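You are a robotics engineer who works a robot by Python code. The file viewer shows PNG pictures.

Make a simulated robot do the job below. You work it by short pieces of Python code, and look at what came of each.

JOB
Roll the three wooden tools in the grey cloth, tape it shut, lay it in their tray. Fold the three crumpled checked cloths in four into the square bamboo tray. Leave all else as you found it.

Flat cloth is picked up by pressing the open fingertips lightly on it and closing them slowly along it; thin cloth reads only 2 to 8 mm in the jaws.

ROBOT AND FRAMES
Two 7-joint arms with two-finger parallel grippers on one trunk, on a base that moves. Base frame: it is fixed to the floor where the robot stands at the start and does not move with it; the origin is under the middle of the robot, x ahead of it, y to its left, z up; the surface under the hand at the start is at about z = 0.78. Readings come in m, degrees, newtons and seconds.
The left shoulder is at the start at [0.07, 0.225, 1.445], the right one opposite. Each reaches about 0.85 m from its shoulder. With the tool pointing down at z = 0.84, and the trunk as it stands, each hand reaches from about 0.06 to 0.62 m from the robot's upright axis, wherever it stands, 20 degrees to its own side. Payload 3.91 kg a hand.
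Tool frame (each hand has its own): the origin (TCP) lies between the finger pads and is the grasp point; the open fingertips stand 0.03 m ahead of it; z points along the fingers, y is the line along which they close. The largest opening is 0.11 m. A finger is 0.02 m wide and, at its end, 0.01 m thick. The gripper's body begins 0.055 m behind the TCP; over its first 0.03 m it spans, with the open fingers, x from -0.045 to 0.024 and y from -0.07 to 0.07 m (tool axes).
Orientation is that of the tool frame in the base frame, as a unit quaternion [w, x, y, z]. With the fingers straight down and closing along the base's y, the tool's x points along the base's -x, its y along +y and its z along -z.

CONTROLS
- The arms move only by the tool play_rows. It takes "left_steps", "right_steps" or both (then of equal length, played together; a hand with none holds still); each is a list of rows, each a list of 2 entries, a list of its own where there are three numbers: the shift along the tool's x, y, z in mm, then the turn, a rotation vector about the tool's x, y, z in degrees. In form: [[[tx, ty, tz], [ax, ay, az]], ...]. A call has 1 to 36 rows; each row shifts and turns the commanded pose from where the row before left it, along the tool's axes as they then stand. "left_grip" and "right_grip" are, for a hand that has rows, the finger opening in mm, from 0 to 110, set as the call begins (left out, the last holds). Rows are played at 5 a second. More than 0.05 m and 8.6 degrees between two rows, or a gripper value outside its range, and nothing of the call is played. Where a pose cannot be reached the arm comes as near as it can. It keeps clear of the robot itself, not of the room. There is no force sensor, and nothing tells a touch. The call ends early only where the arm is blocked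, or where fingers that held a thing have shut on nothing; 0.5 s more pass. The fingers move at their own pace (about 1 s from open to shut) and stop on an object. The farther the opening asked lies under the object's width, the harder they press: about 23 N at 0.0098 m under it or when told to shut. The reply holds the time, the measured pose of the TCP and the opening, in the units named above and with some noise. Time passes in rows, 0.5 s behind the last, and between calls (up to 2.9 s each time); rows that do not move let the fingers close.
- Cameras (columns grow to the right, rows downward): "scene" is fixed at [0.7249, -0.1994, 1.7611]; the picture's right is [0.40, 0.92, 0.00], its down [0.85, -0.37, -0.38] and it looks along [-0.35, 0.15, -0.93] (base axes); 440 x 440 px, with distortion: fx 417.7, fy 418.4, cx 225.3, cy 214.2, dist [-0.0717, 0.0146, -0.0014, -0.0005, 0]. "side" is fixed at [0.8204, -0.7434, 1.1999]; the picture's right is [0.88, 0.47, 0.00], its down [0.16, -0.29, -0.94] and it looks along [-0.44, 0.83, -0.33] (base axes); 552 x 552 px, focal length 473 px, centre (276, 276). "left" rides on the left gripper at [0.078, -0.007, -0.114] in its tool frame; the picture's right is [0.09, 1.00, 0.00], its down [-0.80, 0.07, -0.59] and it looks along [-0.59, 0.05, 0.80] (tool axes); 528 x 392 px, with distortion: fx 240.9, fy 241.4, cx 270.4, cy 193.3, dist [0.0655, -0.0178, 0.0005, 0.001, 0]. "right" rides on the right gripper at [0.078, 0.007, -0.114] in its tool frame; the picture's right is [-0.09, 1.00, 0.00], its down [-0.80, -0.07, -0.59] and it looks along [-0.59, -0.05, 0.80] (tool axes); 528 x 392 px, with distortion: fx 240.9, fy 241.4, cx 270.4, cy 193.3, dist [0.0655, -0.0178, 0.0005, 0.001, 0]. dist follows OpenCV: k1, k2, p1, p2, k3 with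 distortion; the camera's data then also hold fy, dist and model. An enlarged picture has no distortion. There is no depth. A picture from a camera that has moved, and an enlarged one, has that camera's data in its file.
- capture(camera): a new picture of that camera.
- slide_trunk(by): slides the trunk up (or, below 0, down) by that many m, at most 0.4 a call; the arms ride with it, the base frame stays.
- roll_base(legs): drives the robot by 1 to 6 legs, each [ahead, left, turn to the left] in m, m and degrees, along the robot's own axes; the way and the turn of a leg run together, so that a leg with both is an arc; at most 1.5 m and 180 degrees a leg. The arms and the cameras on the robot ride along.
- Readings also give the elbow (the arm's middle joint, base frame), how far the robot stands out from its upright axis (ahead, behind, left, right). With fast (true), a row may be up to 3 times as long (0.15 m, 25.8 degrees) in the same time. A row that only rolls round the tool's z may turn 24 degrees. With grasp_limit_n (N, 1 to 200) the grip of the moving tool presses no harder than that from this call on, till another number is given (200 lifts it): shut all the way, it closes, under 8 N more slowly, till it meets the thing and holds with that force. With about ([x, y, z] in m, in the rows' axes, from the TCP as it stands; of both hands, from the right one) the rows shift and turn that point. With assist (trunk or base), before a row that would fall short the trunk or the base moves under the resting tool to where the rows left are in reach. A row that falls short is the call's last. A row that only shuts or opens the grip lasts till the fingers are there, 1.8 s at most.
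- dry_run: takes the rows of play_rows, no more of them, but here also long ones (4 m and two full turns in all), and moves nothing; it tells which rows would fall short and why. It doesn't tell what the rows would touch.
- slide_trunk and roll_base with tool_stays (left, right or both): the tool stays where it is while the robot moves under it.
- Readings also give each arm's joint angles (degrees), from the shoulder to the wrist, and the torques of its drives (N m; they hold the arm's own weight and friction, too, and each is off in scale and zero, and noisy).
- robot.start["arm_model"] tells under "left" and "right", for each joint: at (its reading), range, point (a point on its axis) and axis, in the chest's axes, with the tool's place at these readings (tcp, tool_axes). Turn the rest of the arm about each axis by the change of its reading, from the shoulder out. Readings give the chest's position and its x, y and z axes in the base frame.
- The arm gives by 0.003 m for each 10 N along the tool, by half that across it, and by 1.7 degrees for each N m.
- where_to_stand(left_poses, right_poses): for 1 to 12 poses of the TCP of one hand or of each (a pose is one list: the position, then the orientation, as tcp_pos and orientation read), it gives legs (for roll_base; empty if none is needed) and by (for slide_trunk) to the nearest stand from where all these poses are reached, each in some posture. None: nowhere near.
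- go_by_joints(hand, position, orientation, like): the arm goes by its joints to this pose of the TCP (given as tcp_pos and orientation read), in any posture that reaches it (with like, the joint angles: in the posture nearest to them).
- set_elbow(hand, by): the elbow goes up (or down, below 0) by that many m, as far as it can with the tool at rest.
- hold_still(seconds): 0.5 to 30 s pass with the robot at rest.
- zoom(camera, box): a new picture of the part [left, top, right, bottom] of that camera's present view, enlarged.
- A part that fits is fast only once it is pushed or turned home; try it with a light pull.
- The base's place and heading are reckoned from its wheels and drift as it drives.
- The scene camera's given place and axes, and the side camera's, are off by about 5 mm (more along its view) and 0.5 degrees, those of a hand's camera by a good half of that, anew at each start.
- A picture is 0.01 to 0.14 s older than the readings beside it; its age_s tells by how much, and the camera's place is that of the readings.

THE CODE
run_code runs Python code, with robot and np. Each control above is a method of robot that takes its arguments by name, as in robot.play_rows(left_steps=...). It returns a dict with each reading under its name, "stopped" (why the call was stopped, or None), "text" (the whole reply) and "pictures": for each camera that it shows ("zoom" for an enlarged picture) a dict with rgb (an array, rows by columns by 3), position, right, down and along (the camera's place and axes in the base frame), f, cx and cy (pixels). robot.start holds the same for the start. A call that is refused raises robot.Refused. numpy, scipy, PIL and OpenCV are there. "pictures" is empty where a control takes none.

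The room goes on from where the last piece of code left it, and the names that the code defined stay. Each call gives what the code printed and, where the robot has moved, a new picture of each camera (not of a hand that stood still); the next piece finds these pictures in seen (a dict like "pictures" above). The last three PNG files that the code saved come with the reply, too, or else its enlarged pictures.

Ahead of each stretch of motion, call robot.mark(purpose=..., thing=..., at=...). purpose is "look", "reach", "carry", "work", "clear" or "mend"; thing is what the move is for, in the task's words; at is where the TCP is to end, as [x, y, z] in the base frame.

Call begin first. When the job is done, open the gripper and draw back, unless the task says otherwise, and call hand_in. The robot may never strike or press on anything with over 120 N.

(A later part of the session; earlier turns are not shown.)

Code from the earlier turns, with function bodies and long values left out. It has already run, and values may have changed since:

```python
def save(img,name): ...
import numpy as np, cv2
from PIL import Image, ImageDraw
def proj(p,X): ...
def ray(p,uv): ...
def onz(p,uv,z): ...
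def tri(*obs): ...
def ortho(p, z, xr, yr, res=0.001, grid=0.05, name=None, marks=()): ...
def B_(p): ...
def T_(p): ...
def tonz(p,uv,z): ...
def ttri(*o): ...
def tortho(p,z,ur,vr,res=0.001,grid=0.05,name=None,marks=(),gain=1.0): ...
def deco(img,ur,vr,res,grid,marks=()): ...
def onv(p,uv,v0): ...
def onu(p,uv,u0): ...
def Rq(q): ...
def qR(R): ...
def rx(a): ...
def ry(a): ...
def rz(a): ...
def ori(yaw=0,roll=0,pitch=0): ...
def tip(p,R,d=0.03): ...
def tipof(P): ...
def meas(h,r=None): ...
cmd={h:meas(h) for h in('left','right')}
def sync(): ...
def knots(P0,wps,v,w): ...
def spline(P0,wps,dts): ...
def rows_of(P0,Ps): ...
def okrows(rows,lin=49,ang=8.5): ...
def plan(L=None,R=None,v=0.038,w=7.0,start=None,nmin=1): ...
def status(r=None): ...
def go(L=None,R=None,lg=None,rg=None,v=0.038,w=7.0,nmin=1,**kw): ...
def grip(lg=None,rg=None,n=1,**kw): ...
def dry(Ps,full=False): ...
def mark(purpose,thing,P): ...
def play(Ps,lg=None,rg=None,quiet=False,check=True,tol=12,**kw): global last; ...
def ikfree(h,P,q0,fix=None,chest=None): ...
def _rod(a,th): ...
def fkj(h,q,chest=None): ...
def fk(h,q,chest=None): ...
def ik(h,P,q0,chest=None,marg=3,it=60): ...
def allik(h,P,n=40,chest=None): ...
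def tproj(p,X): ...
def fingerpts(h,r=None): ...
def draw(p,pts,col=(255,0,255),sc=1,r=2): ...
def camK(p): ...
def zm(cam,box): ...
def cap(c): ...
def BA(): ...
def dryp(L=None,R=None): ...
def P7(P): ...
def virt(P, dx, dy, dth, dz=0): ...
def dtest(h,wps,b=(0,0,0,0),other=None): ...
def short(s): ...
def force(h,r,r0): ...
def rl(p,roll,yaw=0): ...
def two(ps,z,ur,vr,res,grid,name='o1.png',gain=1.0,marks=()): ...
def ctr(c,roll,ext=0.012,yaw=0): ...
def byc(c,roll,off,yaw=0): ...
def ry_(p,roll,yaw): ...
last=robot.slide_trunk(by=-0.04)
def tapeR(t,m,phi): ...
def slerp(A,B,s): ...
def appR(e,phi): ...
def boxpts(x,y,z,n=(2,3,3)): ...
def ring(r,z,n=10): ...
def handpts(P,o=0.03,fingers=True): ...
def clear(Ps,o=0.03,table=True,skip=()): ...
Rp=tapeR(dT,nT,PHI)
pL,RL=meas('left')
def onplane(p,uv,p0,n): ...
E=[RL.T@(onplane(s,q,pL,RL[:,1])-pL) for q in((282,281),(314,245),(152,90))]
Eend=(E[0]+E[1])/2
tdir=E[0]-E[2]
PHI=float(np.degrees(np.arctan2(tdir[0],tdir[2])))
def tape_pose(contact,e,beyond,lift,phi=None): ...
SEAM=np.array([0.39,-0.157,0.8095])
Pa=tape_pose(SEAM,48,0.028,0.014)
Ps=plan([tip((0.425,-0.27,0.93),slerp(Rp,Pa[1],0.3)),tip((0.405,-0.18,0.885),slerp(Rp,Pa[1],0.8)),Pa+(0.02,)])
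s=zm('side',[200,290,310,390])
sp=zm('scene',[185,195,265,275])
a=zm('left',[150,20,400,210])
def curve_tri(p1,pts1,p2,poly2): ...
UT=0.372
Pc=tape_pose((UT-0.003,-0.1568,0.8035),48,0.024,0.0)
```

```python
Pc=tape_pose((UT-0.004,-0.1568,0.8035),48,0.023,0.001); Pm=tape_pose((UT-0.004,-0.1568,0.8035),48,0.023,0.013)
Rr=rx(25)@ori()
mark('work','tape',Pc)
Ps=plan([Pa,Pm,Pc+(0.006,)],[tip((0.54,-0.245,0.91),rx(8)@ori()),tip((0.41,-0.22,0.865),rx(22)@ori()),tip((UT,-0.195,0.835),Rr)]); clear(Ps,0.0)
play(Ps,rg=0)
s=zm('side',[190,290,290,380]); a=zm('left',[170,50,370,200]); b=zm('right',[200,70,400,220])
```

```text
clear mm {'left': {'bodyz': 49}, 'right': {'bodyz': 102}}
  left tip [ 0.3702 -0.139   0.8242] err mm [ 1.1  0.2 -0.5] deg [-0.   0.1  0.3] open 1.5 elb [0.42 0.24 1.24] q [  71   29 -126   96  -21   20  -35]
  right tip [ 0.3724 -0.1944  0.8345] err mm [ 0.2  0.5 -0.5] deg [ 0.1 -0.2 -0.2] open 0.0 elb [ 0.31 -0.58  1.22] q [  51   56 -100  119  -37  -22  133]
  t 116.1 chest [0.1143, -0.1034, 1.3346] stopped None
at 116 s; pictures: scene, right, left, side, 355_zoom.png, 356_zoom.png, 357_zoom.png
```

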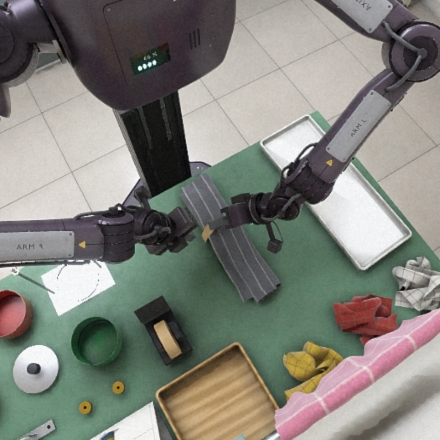

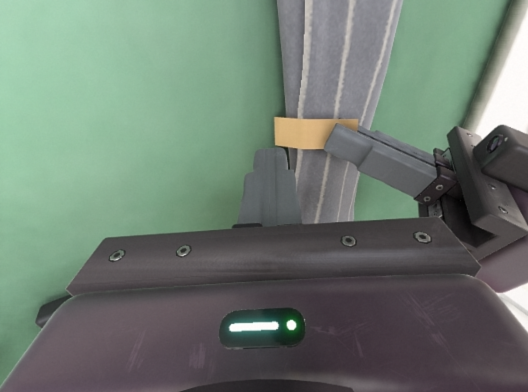

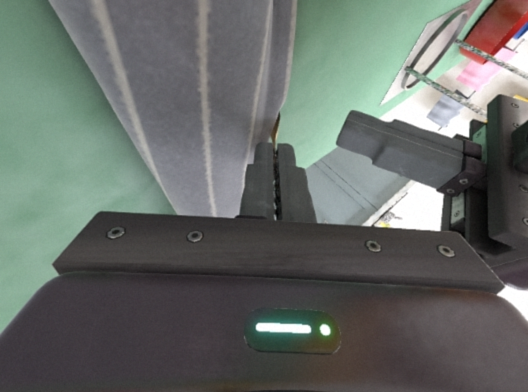

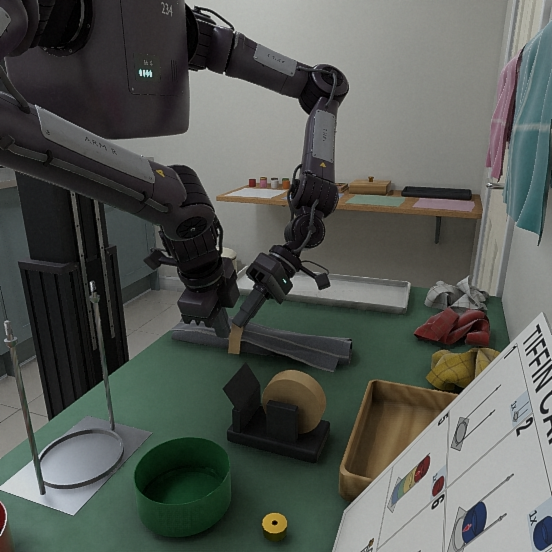

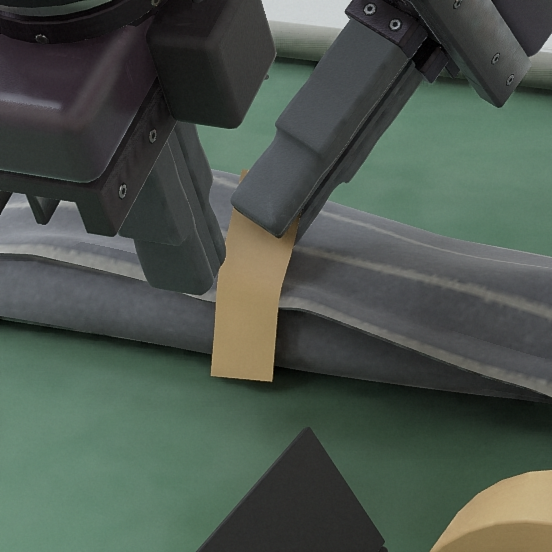

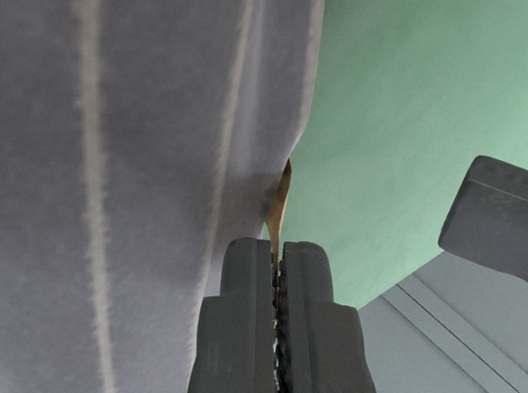

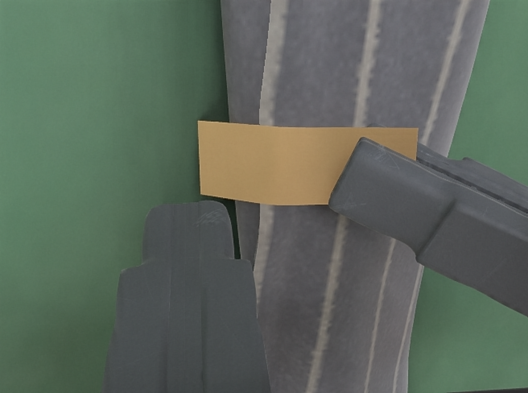

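```python
print('end',ttri((s,(211,376)),(b,(199,121))),ttri((s,(272,381)),(b,(201,194))))
sp=zm('scene',[185,205,240,260]); s2=zm('side',[215,318,265,368])
curve_tri(b,[(230,124),(260,126),(290,127),(320,128),(350,128)],s,[(211,376),(216,300),(224,268),(232,207)])
print('flap edge');curve_tri(b,[(262,100),(266,50),(260,225),(258,260)],s,[(100,262),(160,285),(215,300),(285,309),(320,315),(400,345),(480,378)])
```

```text
end (array([ 0.3642, -0.1655,  0.7798]), [0.4, 0.4]) (array([ 0.3875, -0.1686,  0.7839]), [0.2, 0.2])
(230, 124) [ 0.3629 -0.1605  0.7927] [0.0, 0.0]
(260, 126) [ 0.3618 -0.1556  0.8026] [0.1, 0.1]
(290, 127) [ 0.3616 -0.1495  0.8095] [0.0, 0.0]
(320, 128) [ 0.3609 -0.1443  0.8171] [0.0, 0.0]
(350, 128) [ 0.36   -0.1393  0.824 ] [0.1, 0.1]
flap edge
(262, 100) [ 0.3546 -0.1544  0.802 ] [0.0, 0.0]
(266, 50) [ 0.3409 -0.153   0.8025] [0.0, 0.0]
(260, 225) [ 0.3936 -0.1576  0.8046] [0.0, 0.0]
(258, 260) [ 0.4073 -0.1581  0.8034] [0.0, 0.0]
at 116 s; pictures: 359_zoom.png, 360_zoom.png
```

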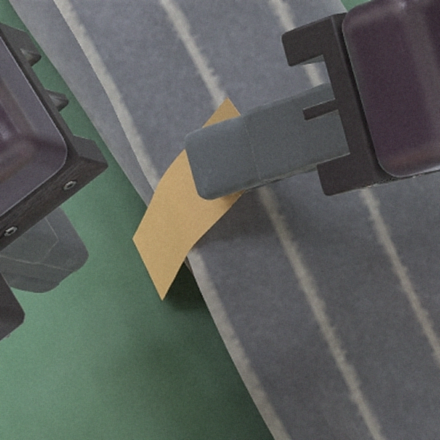

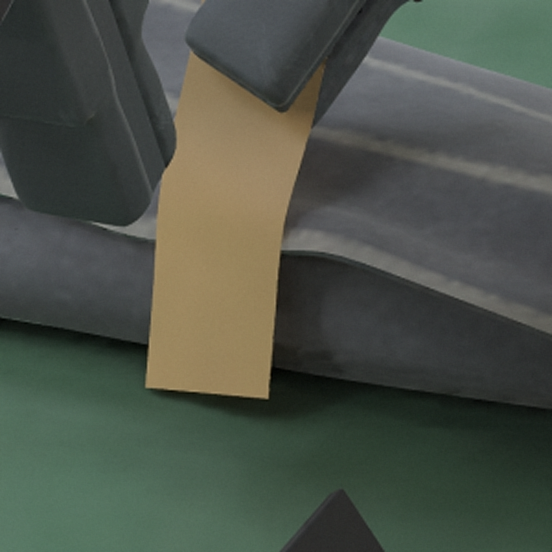

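```python
mark('work','tape',tip((0.374,-0.16,0.787),Rr))
go(None,[tip((0.374,-0.192,0.80),Rr)+(0.02,),tip((0.374,-0.18,0.788),Rr)+(0.01,),tip((0.374,-0.160,0.787),Rr)+(0.005,)])
s=zm('side',[205,315,275,375]); a=zm('left',[170,50,370,200]); b=zm('right',[200,70,400,220])
```

```text
left tip [ 0.3703 -0.1392  0.8239] err mm [ 1.2 -0.1 -0.7] deg [0.1 0.1 0.2] open 1.5 elb [0.42 0.24 1.24] q [  71   29 -126   96  -21   20  -35]
  right tip [ 0.3745 -0.1593  0.7867] err mm [ 0.4  0.7 -0.3] deg [-0.  -0.2 -0.2] open 0.0 elb [ 0.32 -0.54  1.18] q [  46   46 -101  109  -33  -24  130]
  t 118.3 chest [0.1146, -0.1034, 1.3346] stopped None
at 118 s; pictures: scene, right, side, 363_zoom.png, 364_zoom.png, 365_zoom.png
```

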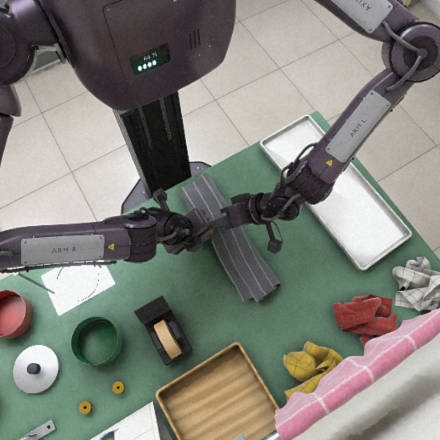

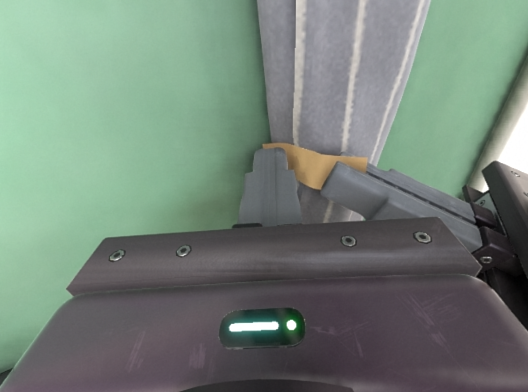

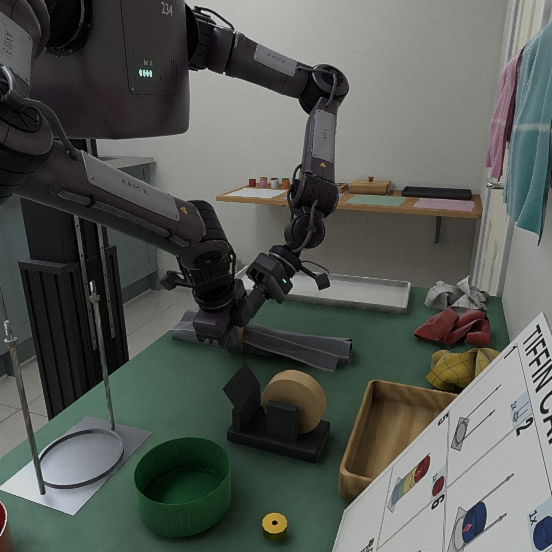

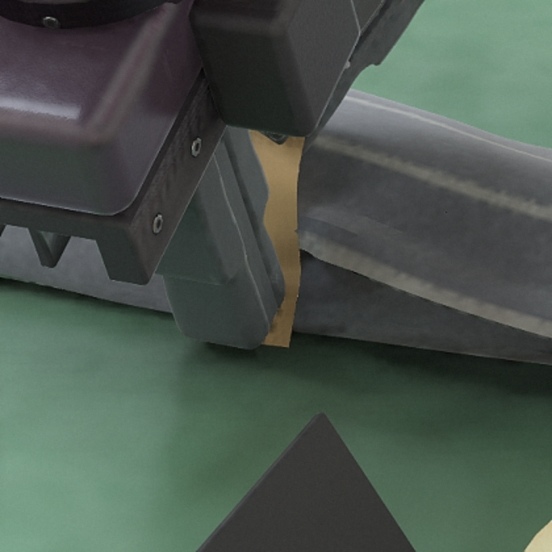

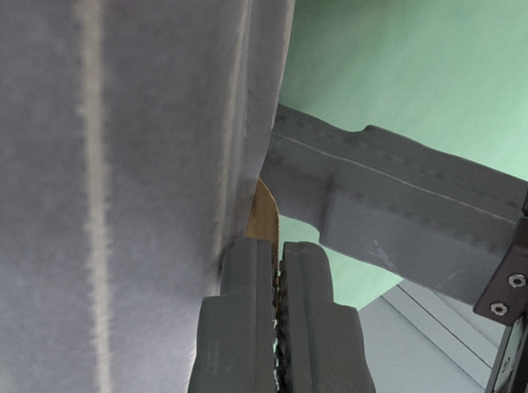

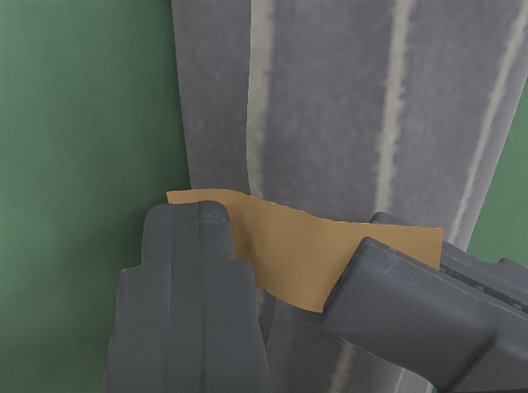

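```python
p,R=cmd['left']
mark('clear','tape',(p-R[:,2]*0.05,R))
go([(p+R[:,1]*0.006,R)],lg=14,v=0.002,nmin=5,quiet=True)
p,R=cmd['left']
go([(p-R[:,2]*0.025,R,0.01),(p-R[:,2]*0.06+np.array([0,0.0,0.005]),R)],v=0.025,quiet=True)
mark('work','tape',tip((0.374,-0.127,0.815),rx(5)@ori()))
go(None,[tip((0.374,-0.172,0.793),Rr)+(0.008,),tip((0.374,-0.172,0.82),rx(20)@ori()),tip((0.374,-0.155,0.84),rx(12)@ori())],v=0.018)
s=zm('side',[205,310,275,370]); a=zm('left',[170,30,370,180]); b=zm('right',[200,70,400,220])
```

```text
left tip [ 0.393  -0.1055  0.8739] err mm [ 0.8  1.  -0.9] deg [-0.   0.2 -0.3] open 13.7 elb [0.41 0.27 1.27] q [  79   37 -126  102  -26   24  -35]
  right tip [ 0.3745 -0.1538  0.8396] err mm [ 0.4  1.1 -0.4] deg [ 0.2 -0.1 -0.2] open 0.0 elb [ 0.37 -0.5   1.18] q [ 54  36 -97 115 -60 -34 157]
  t 123.8 chest [0.1147, -0.1023, 1.3347] stopped None
at 124 s; pictures: scene, right, left, side, 373_zoom.png, 374_zoom.png, 375_zoom.png
```

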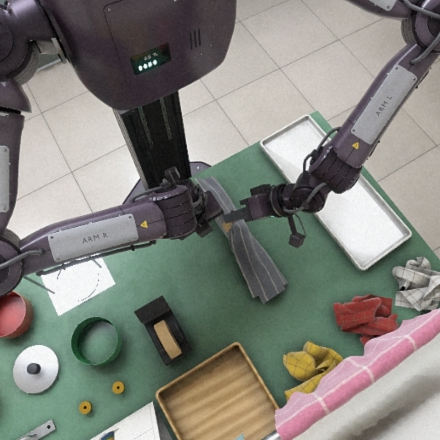

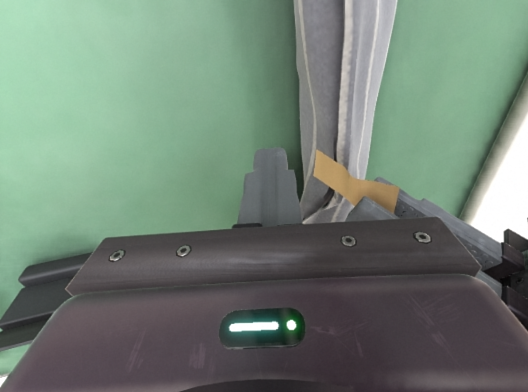

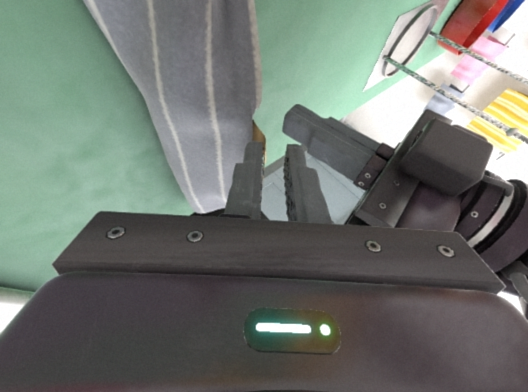

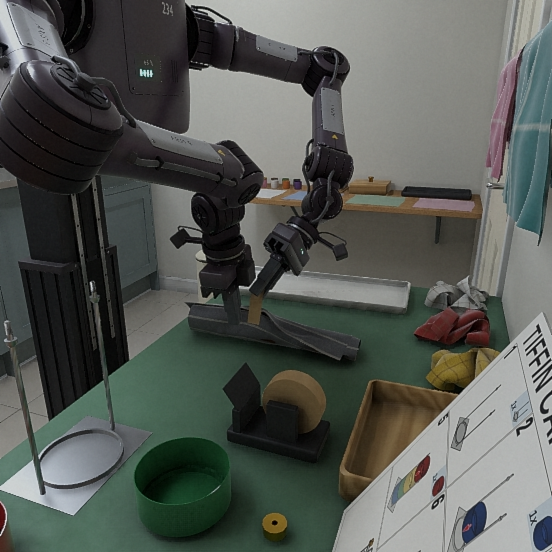

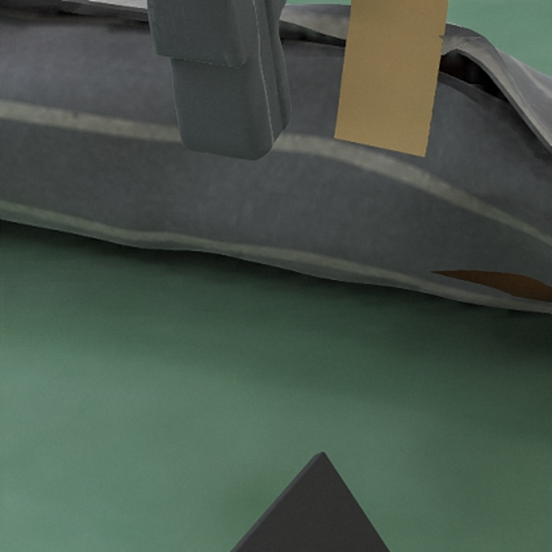

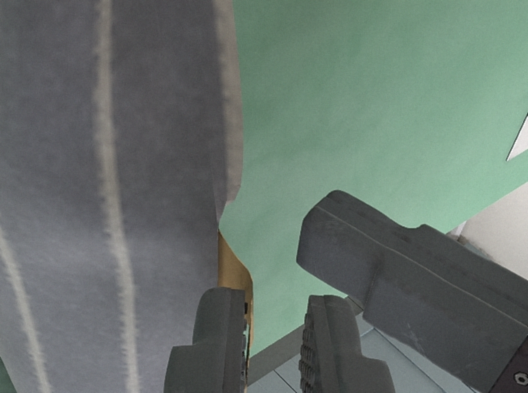

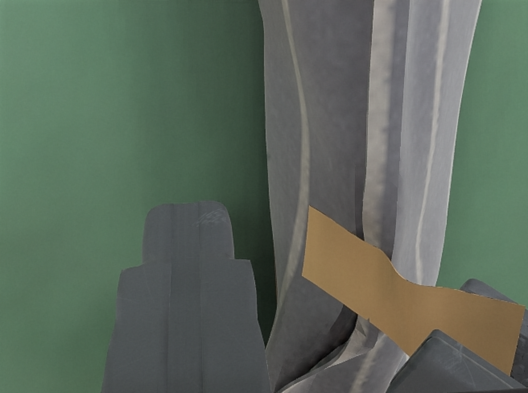

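```python
s=zm('side',[170,270,380,390]); Image.fromarray(cv2.resize(np.clip(s['rgb'][100:450]*1.5,0,255).astype(np.uint8),None,fx=1.9,fy=1.9,interpolation=cv2.INTER_CUBIC)).save('o1.png')
sp=zm('scene',[170,165,310,315]); two([sp],0.80,(0.2,0.62),(-0.22,0.02),0.0005,0.02,'o2.png',gain=1.3)
```

```text
at 124 s; pictures: o1.png, o2.png
```

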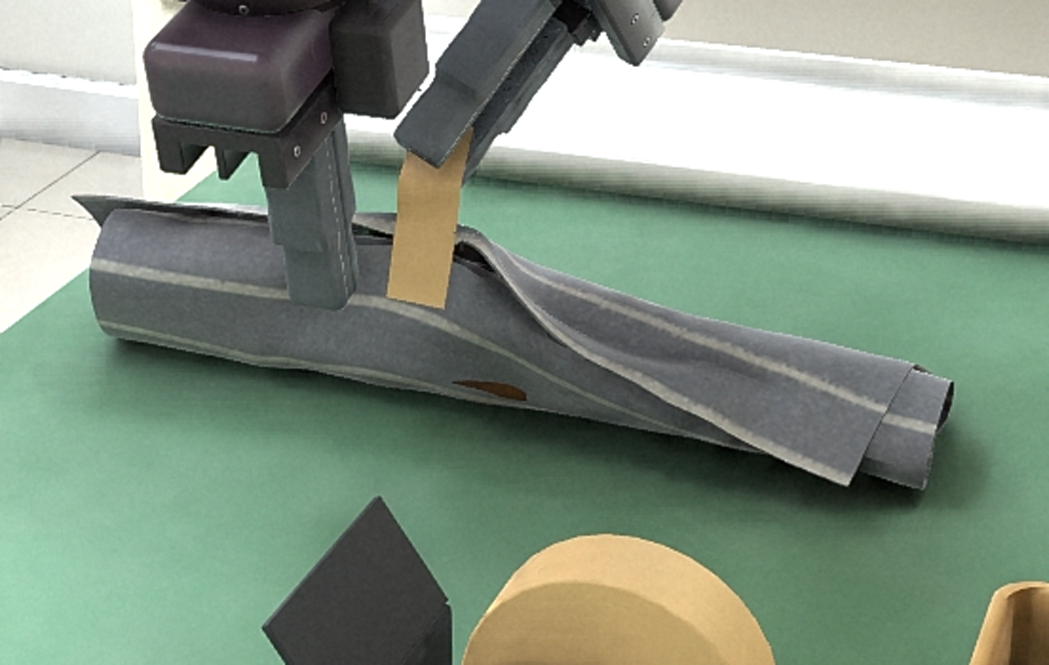

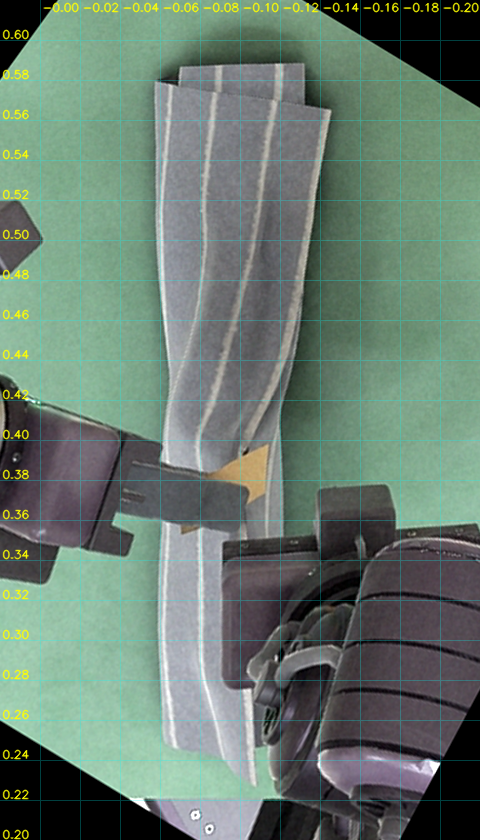

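```python
p,R=cmd['left']; Pd=(p+np.array([0,0.004,-0.024]),R)
mark('mend','tape',Pd)
go([Pd],v=0.007)
s=zm('side',[170,270,380,390]); Image.fromarray(cv2.resize(np.clip(s['rgb'][100:450]*1.5,0,255).astype(np.uint8),None,fx=1.9,fy=1.9,interpolation=cv2.INTER_CUBIC)).save('o1.png')
s2=zm('side',[220,290,290,360]); b=zm('right',[250,80,450,230]); Image.fromarray(s2['rgb']).save('o2.png');Image.fromarray(b['rgb']).save('o3.png')
```

```text
left tip [ 0.3931 -0.1018  0.8502] err mm [ 1.   0.7 -0.6] deg [-0.   0.2 -0.3] open 13.7 elb [0.41 0.27 1.26] q [  76   35 -126   98  -25   24  -38]
  right tip [ 0.3739 -0.1543  0.8389] err mm [-0.1  0.6 -1.1] deg [ 0.2 -0.1 -0.2] open 0.0 elb [ 0.37 -0.5   1.18] q [ 54  36 -97 115 -60 -35 157]
  t 125.3 chest [0.1146, -0.1025, 1.3347] stopped None
at 125 s; pictures: scene, left, side, o1.png, o2.png, o3.png
```

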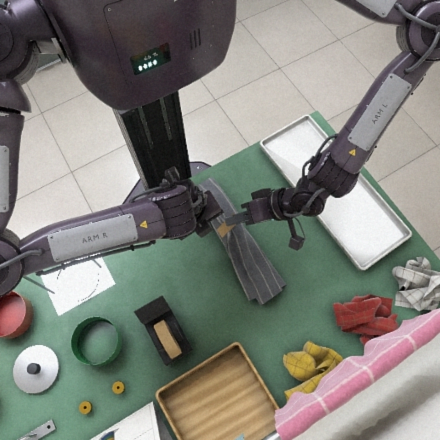

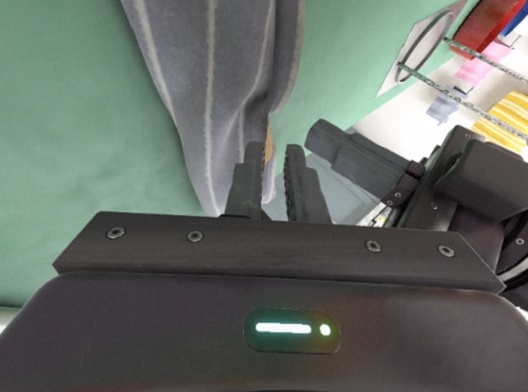

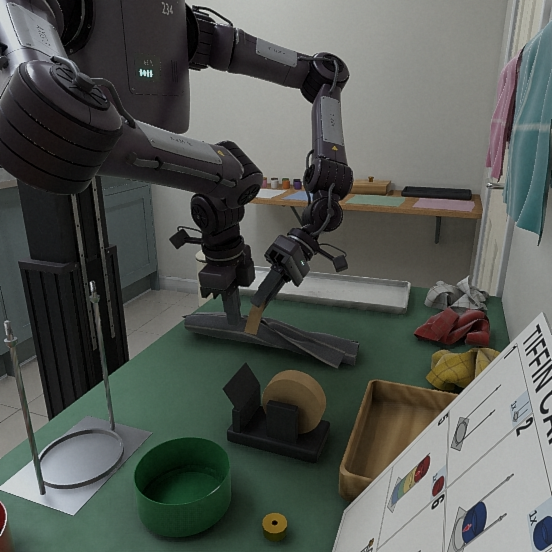

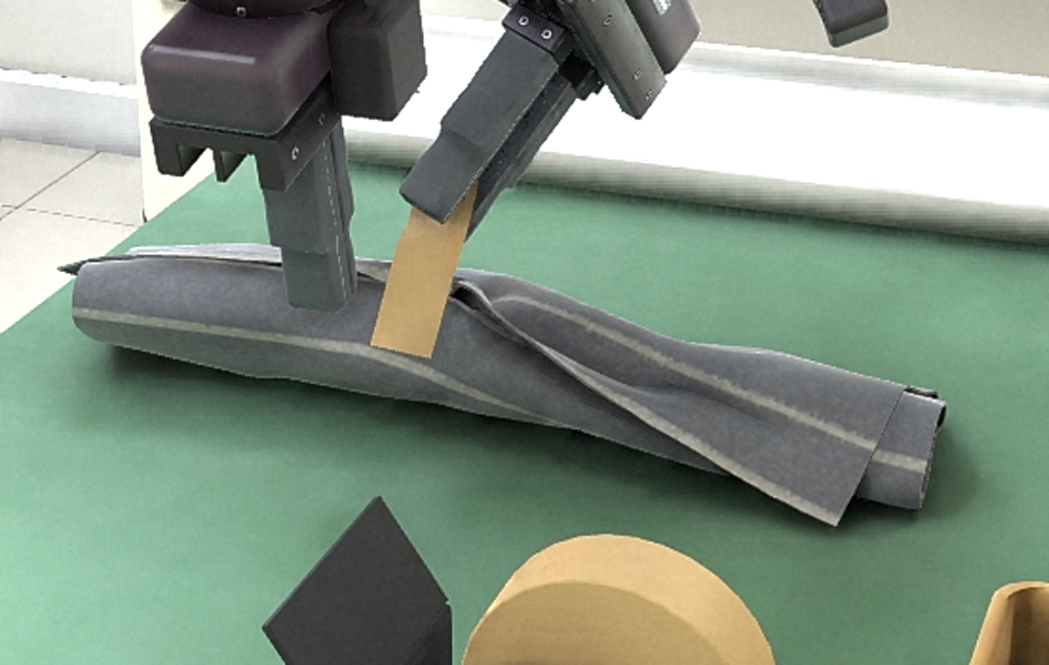

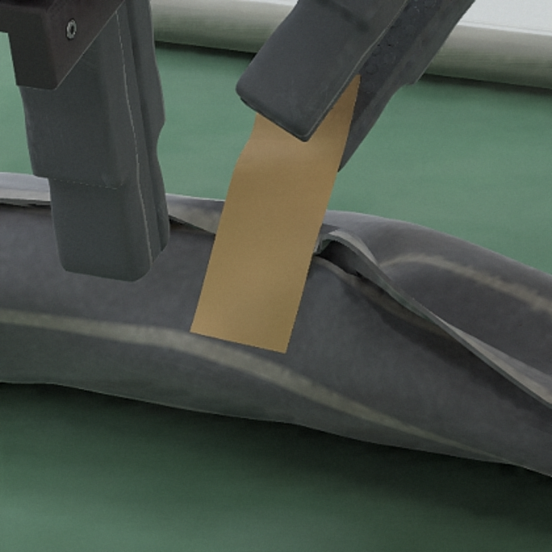

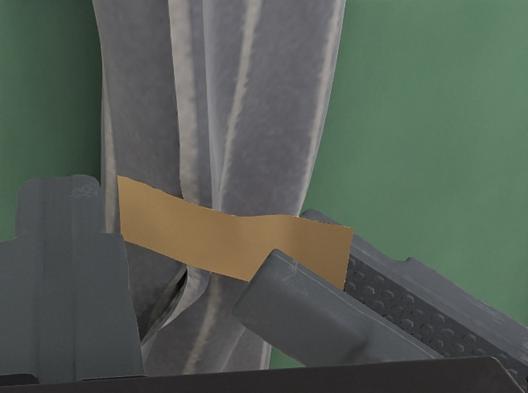

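```python
print('end',ttri((s2,(191,331)),(b,(118,176))),ttri((s2,(286,352)),(b,(121,239))))
print('seam',ttri((s2,(216,232)),(b,(190,202))),ttri((s2,(315,250)),(b,(190,266))))
curve_tri(b,[(150,186),(220,212),(250,216),(290,214)],s2,[(191,331),(216,232),(232,175),(257,115)])
sp=zm('scene',[170,165,310,315]); two([sp],0.80,(0.2,0.62),(-0.22,0.02),0.0005,0.02,'o2.png',gain=1.3)
```

```text
end (array([ 0.3816, -0.1318,  0.8097]), [0.3, 0.3]) (array([ 0.4052, -0.1311,  0.8079]), [0.2, 0.2])
seam (array([ 0.3827, -0.1173,  0.8296]), [1.1, 1.1]) (array([ 0.4066, -0.1154,  0.8276]), [0.5, 0.5])
(150, 186) [ 0.3818 -0.1248  0.8195] [0.1, 0.1]
(220, 212) [ 0.383  -0.1115  0.8389] [0.0, 0.0]
(250, 216) [ 0.3831 -0.1051  0.8436] [0.0, 0.0]
(290, 214) [ 0.3824 -0.0959  0.8473] [0.0, 0.0]
at 125 s; pictures: o2.png
```

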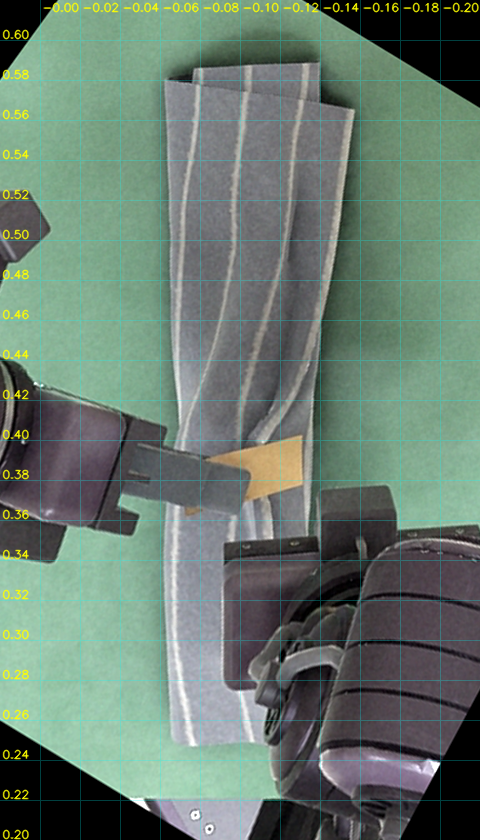

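```python
p,R=cmd['left']; Pd=(p+np.array([0,0.013,-0.020]),R); Rr=rx(22)@ori()
mark('work','tape',tip((0.394,-0.122,0.816),Rr))
go([Pd],[tip((0.394,-0.135,0.842),Rr)],v=0.008,quiet=True)
r0=last
s2=zm('side',[220,295,290,365]); b=zm('right',[220,80,420,230])
go(None,[tip((0.394,-0.124,0.826),Rr),tip((0.394,-0.122,0.8165),Rr)],v=0.005); print(force('right',last,r0))
s3=zm('side',[220,295,290,365]); b3=zm('right',[220,80,420,230])
```

```text
left tip [ 0.393  -0.0883  0.8302] err mm [ 0.9  1.1 -0.6] deg [-0.   0.2 -0.3] open 13.7 elb [0.4  0.27 1.25] q [  72   36 -125   95  -26   25  -41]
  right tip [ 0.3942 -0.1222  0.8161] err mm [-0.  -0.1 -0.3] deg [-0.2 -0.4 -0.2] open 0.0 elb [ 0.36 -0.51  1.17] q [ 50  38 -98 109 -44 -28 142]
  t 129.1 chest [0.1146, -0.1025, 1.3345] stopped None
[-0.7 -0.3 -1.2]
at 129 s; pictures: scene, right, left, side, 389_zoom.png, 392_zoom.png, 393_zoom.png
```

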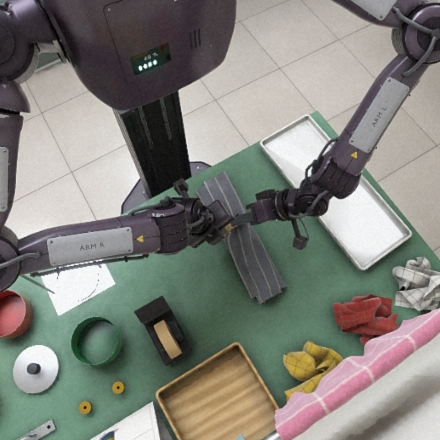

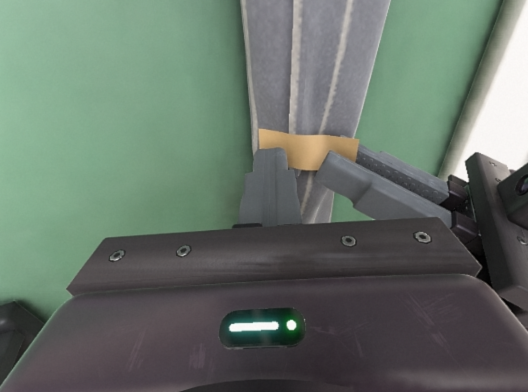

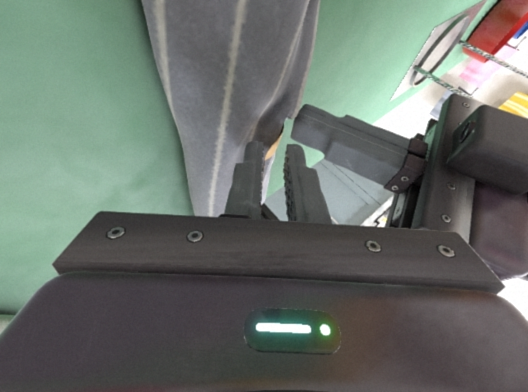

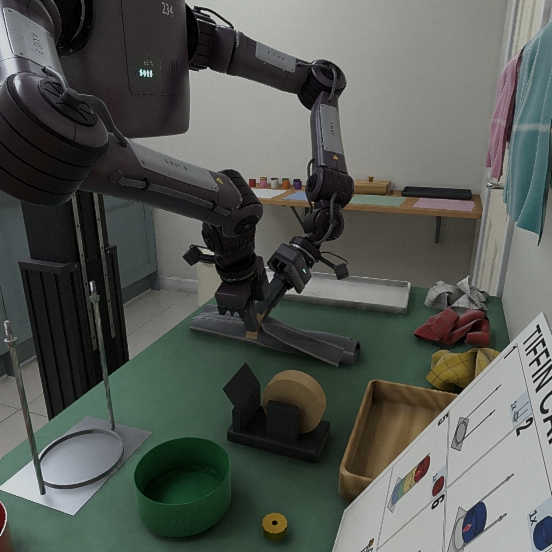

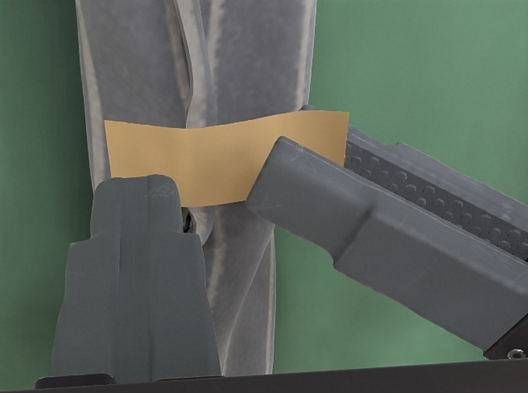

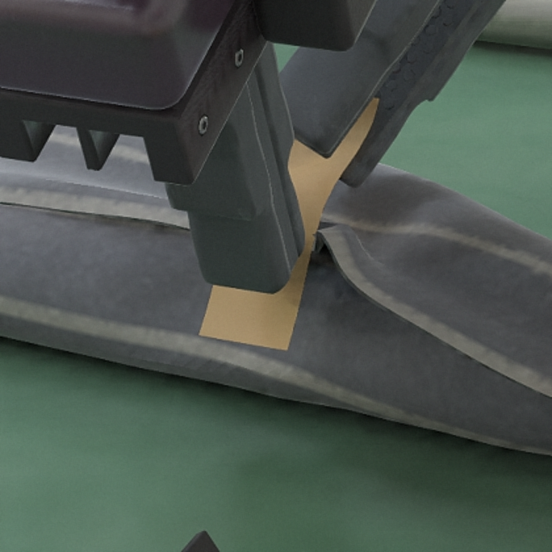

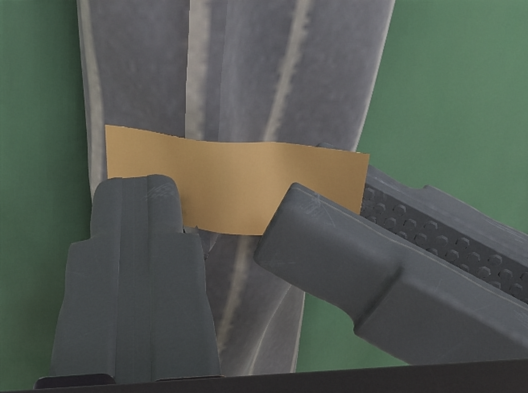

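```python
print('end',ttri((s3,(199,334)),(b3,(105,125))))
print(tonz(b3,(188,139),0.812),onu(s3,(313,245),0.405),onu(s3,(287,350),0.405))
two([b3],0.81,(0.33,0.45),(-0.16,-0.04),0.0002,0.01,'o2.png',gain=1.3)
```

```text
end (array([ 0.3789, -0.1218,  0.7934]), [0.4, 0.4])
[ 0.3802 -0.106   0.812 ] [ 0.405  -0.114   0.8174] [ 0.405  -0.1307  0.7979]
at 129 s; pictures: o2.png
```

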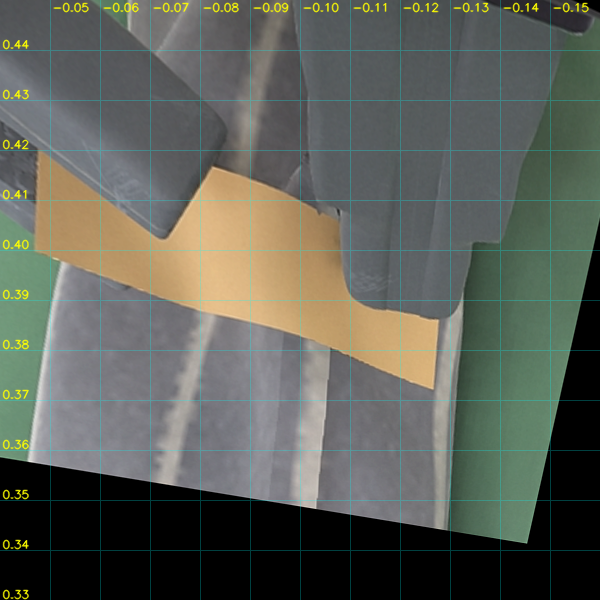

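```python
Rr=rx(26)@ori()
go(None,[tip((0.393,-0.115,0.8175),Rr),tip((0.393,-0.114,0.810),Rr)],v=0.004); print(force('right',last,r0))
s3=zm('side',[220,295,290,365]); b3=zm('right',[220,80,420,230])
```

```text
left tip [ 0.393  -0.0884  0.8302] err mm [ 0.9  1.1 -0.6] deg [-0.   0.2 -0.2] open 13.7 elb [0.4  0.27 1.25] q [  72   36 -125   95  -26   25  -41]
  right tip [ 0.3931 -0.1136  0.8106] err mm [0.1 0.5 0.6] deg [-0.3 -0.1 -0.1] open 0.0 elb [ 0.35 -0.51  1.17] q [ 48  39 -98 108 -39 -25 138]
  t 130.5 chest [0.1146, -0.1025, 1.3346] stopped None
[-0.7 -2.6  2.7]
at 131 s; pictures: scene, right, side, 397_zoom.png, 398_zoom.png
```

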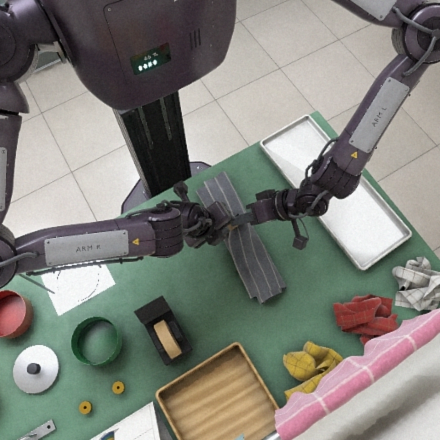

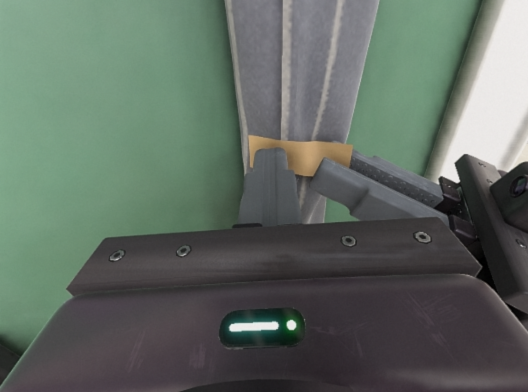

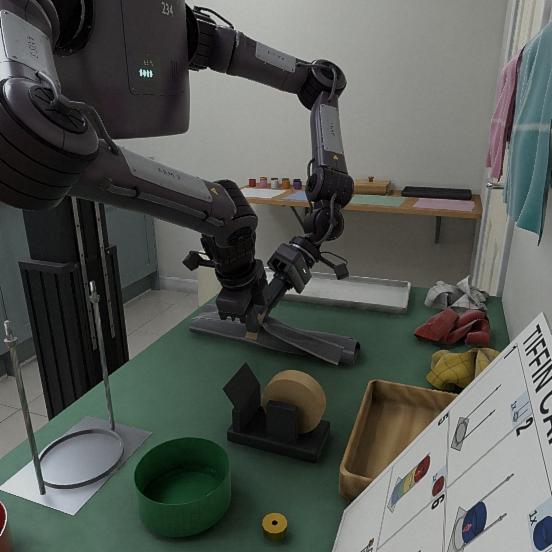

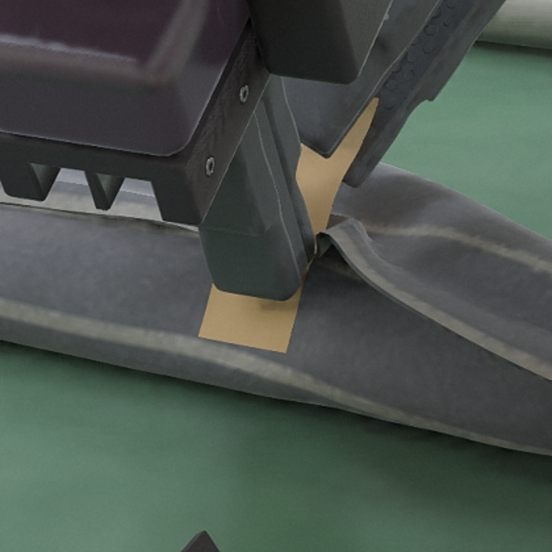

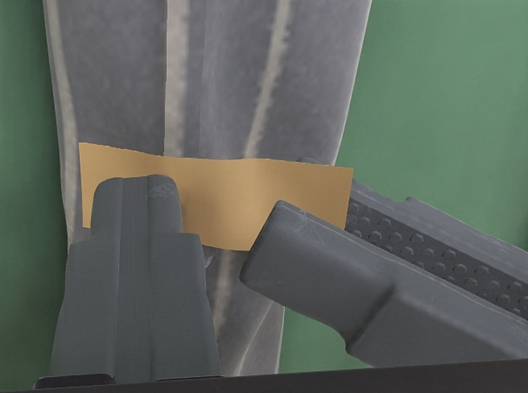

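```python
go(None,[tip((0.393,-0.1138,0.808),Rr)],v=0.004,quiet=True); print(force('right',last,r0))
rl0=last
W=[tip((0.3925,-0.081,0.827),appR(58,PHI)),tip((0.3925,-0.068,0.824),appR(70,PHI)),tip((0.3925,-0.053,0.822),appR(74,PHI))]
mark('clear','tape',W[-1])
go(W,v=0.005,w=5,lg=20)
s3=zm('side',[220,290,290,360]); b3=zm('right',[230,80,430,230])
```

```text
[ 0.4 -0.6  1.4]
  left tip [ 0.393  -0.0521  0.8215] err mm [ 0.6  0.8 -0.6] deg [0.1 0.3 0.2] open 19.8 elb [0.43 0.23 1.27] q [  79   27 -126   97  -45   13  -25]
  right tip [ 0.3934 -0.1136  0.8083] err mm [0.4 0.3 0.3] deg [-0.3 -0.1 -0.1] open 0.0 elb [ 0.35 -0.51  1.17] q [ 48  38 -98 107 -39 -25 137]
  t 133.7 chest [0.1147, -0.1029, 1.3346] stopped None
at 134 s; pictures: scene, left, side, 404_zoom.png, 405_zoom.png
```

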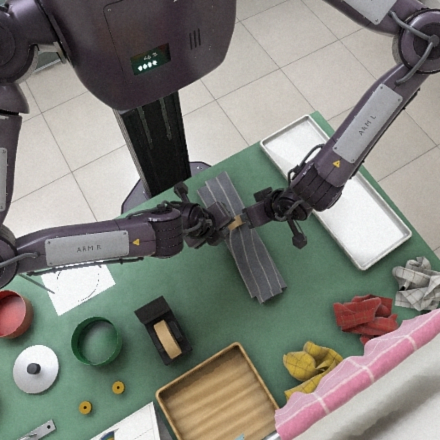

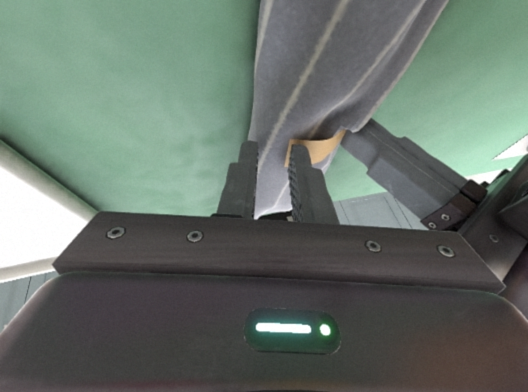

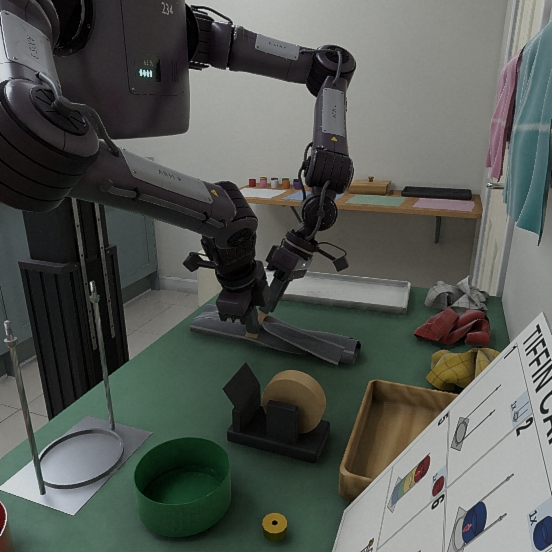

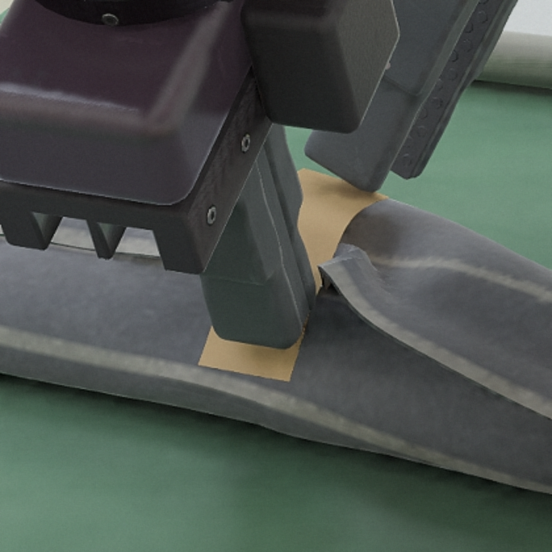

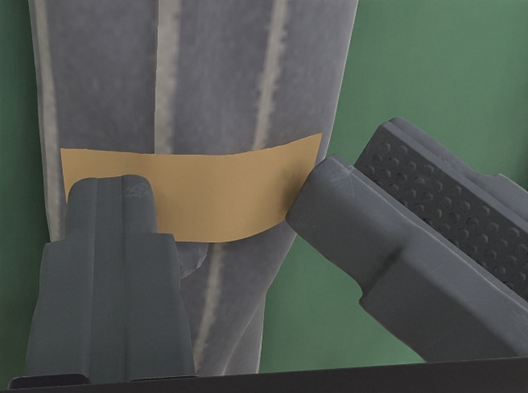

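```python
Rl=appR(80,12)
mark('work','tape',tip((0.396,-0.062,0.806),Rl))
r0=last
go([tip((0.396,-0.061,0.822),Rl),tip((0.396,-0.062,0.8055),Rl)],v=0.005); print(force('left',last,r0))
b3=zm('right',[230,80,430,230])
mark('clear','tape',tip((0.41,-0.25,0.90),rx(10)@ori()))
go([tip((0.398,-0.062,0.825),Rl)+(0.012,),tip((0.40,-0.065,0.845),appR(88,2))],[tip((0.393,-0.122,0.828),Rr)+(0.012,),tip((0.41,-0.19,0.875),rx(20)@ori())],v=0.03)
s3=zm('side',[180,280,380,380]); b4=zm('right',[260,40,500,220]); a=zm('left',[150,0,450,220])
```

```text
left tip [ 0.3968 -0.0602  0.8056] err mm [0.8 1.7 0.1] deg [ 0.2 -0.  -0.2] open 19.4 elb [0.43 0.22 1.26] q [  76   25 -124  101  -47   -5  -19]
  right tip [ 0.3935 -0.1134  0.8083] err mm [0.4 0.6 0.3] deg [-0.3 -0.2 -0.1] open 0.0 elb [ 0.35 -0.51  1.17] q [ 48  38 -98 107 -39 -25 137]
  t 135.4 chest [0.1145, -0.1025, 1.3348] stopped None
[1.3 3.3 4.9]
  left tip [ 0.4009 -0.0641  0.8447] err mm [ 0.9  0.8 -0.3] deg [ 0.1  0.1 -0.1] open 19.8 elb [0.45 0.19 1.28] q [  81   20 -122  110  -57  -17   -3]
  right tip [ 0.41   -0.1895  0.8746] err mm [-0.1  0.5 -0.4] deg [-0.  -0.2 -0.1] open 0.0 elb [ 0.34 -0.56  1.22] q [ 57  51 -94 120 -54 -23 146]
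  t 137.8 chest [0.1148, -0.1035, 1.334] stopped None
at 138 s; pictures: scene, right, left, side, 412_zoom.png, 413_zoom.png, 414_zoom.png
```

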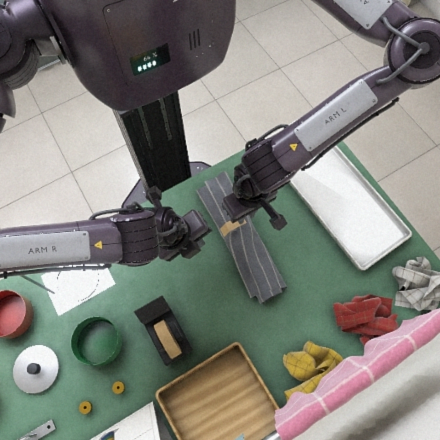

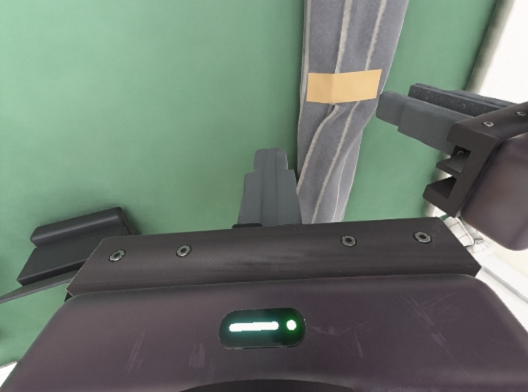

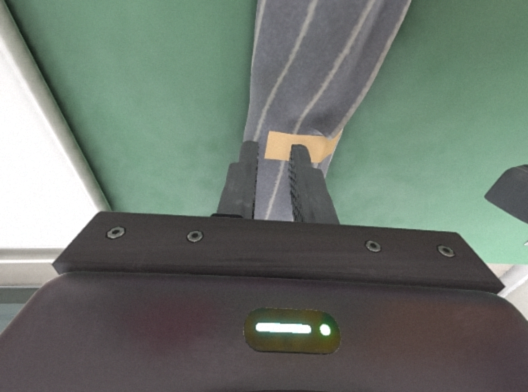

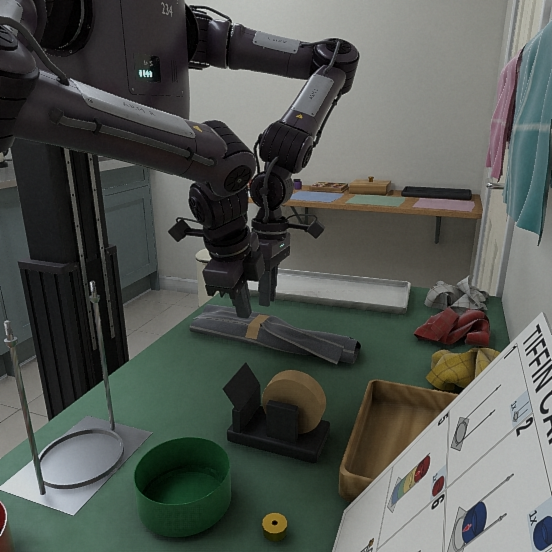

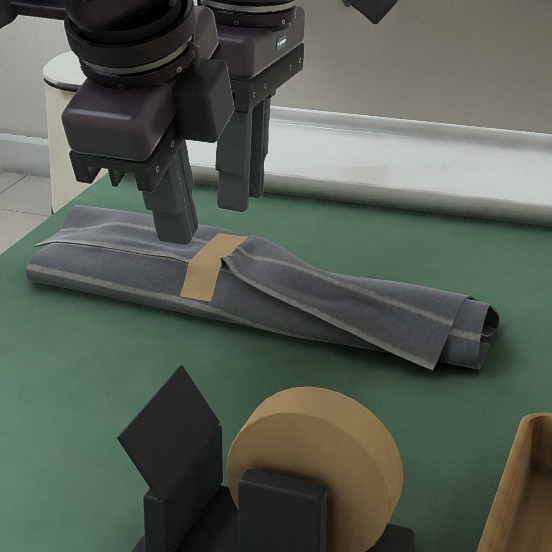

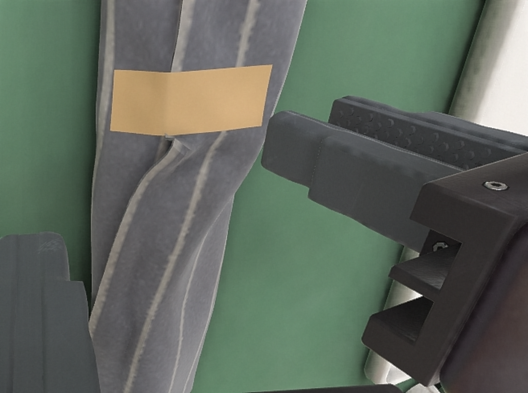

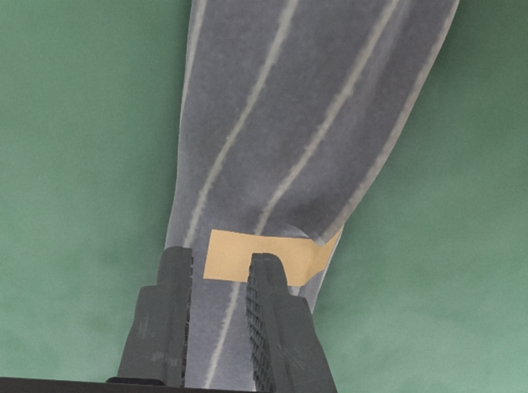

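```python
sp=zm('scene',[170,160,320,320]); two([sp,cap('left'),cap('right')],0.795,(0.2,0.62),(-0.17,0.0),0.0005,0.02,'o2.png',gain=1.3)
```

```text
at 138 s; pictures: o2.png
```

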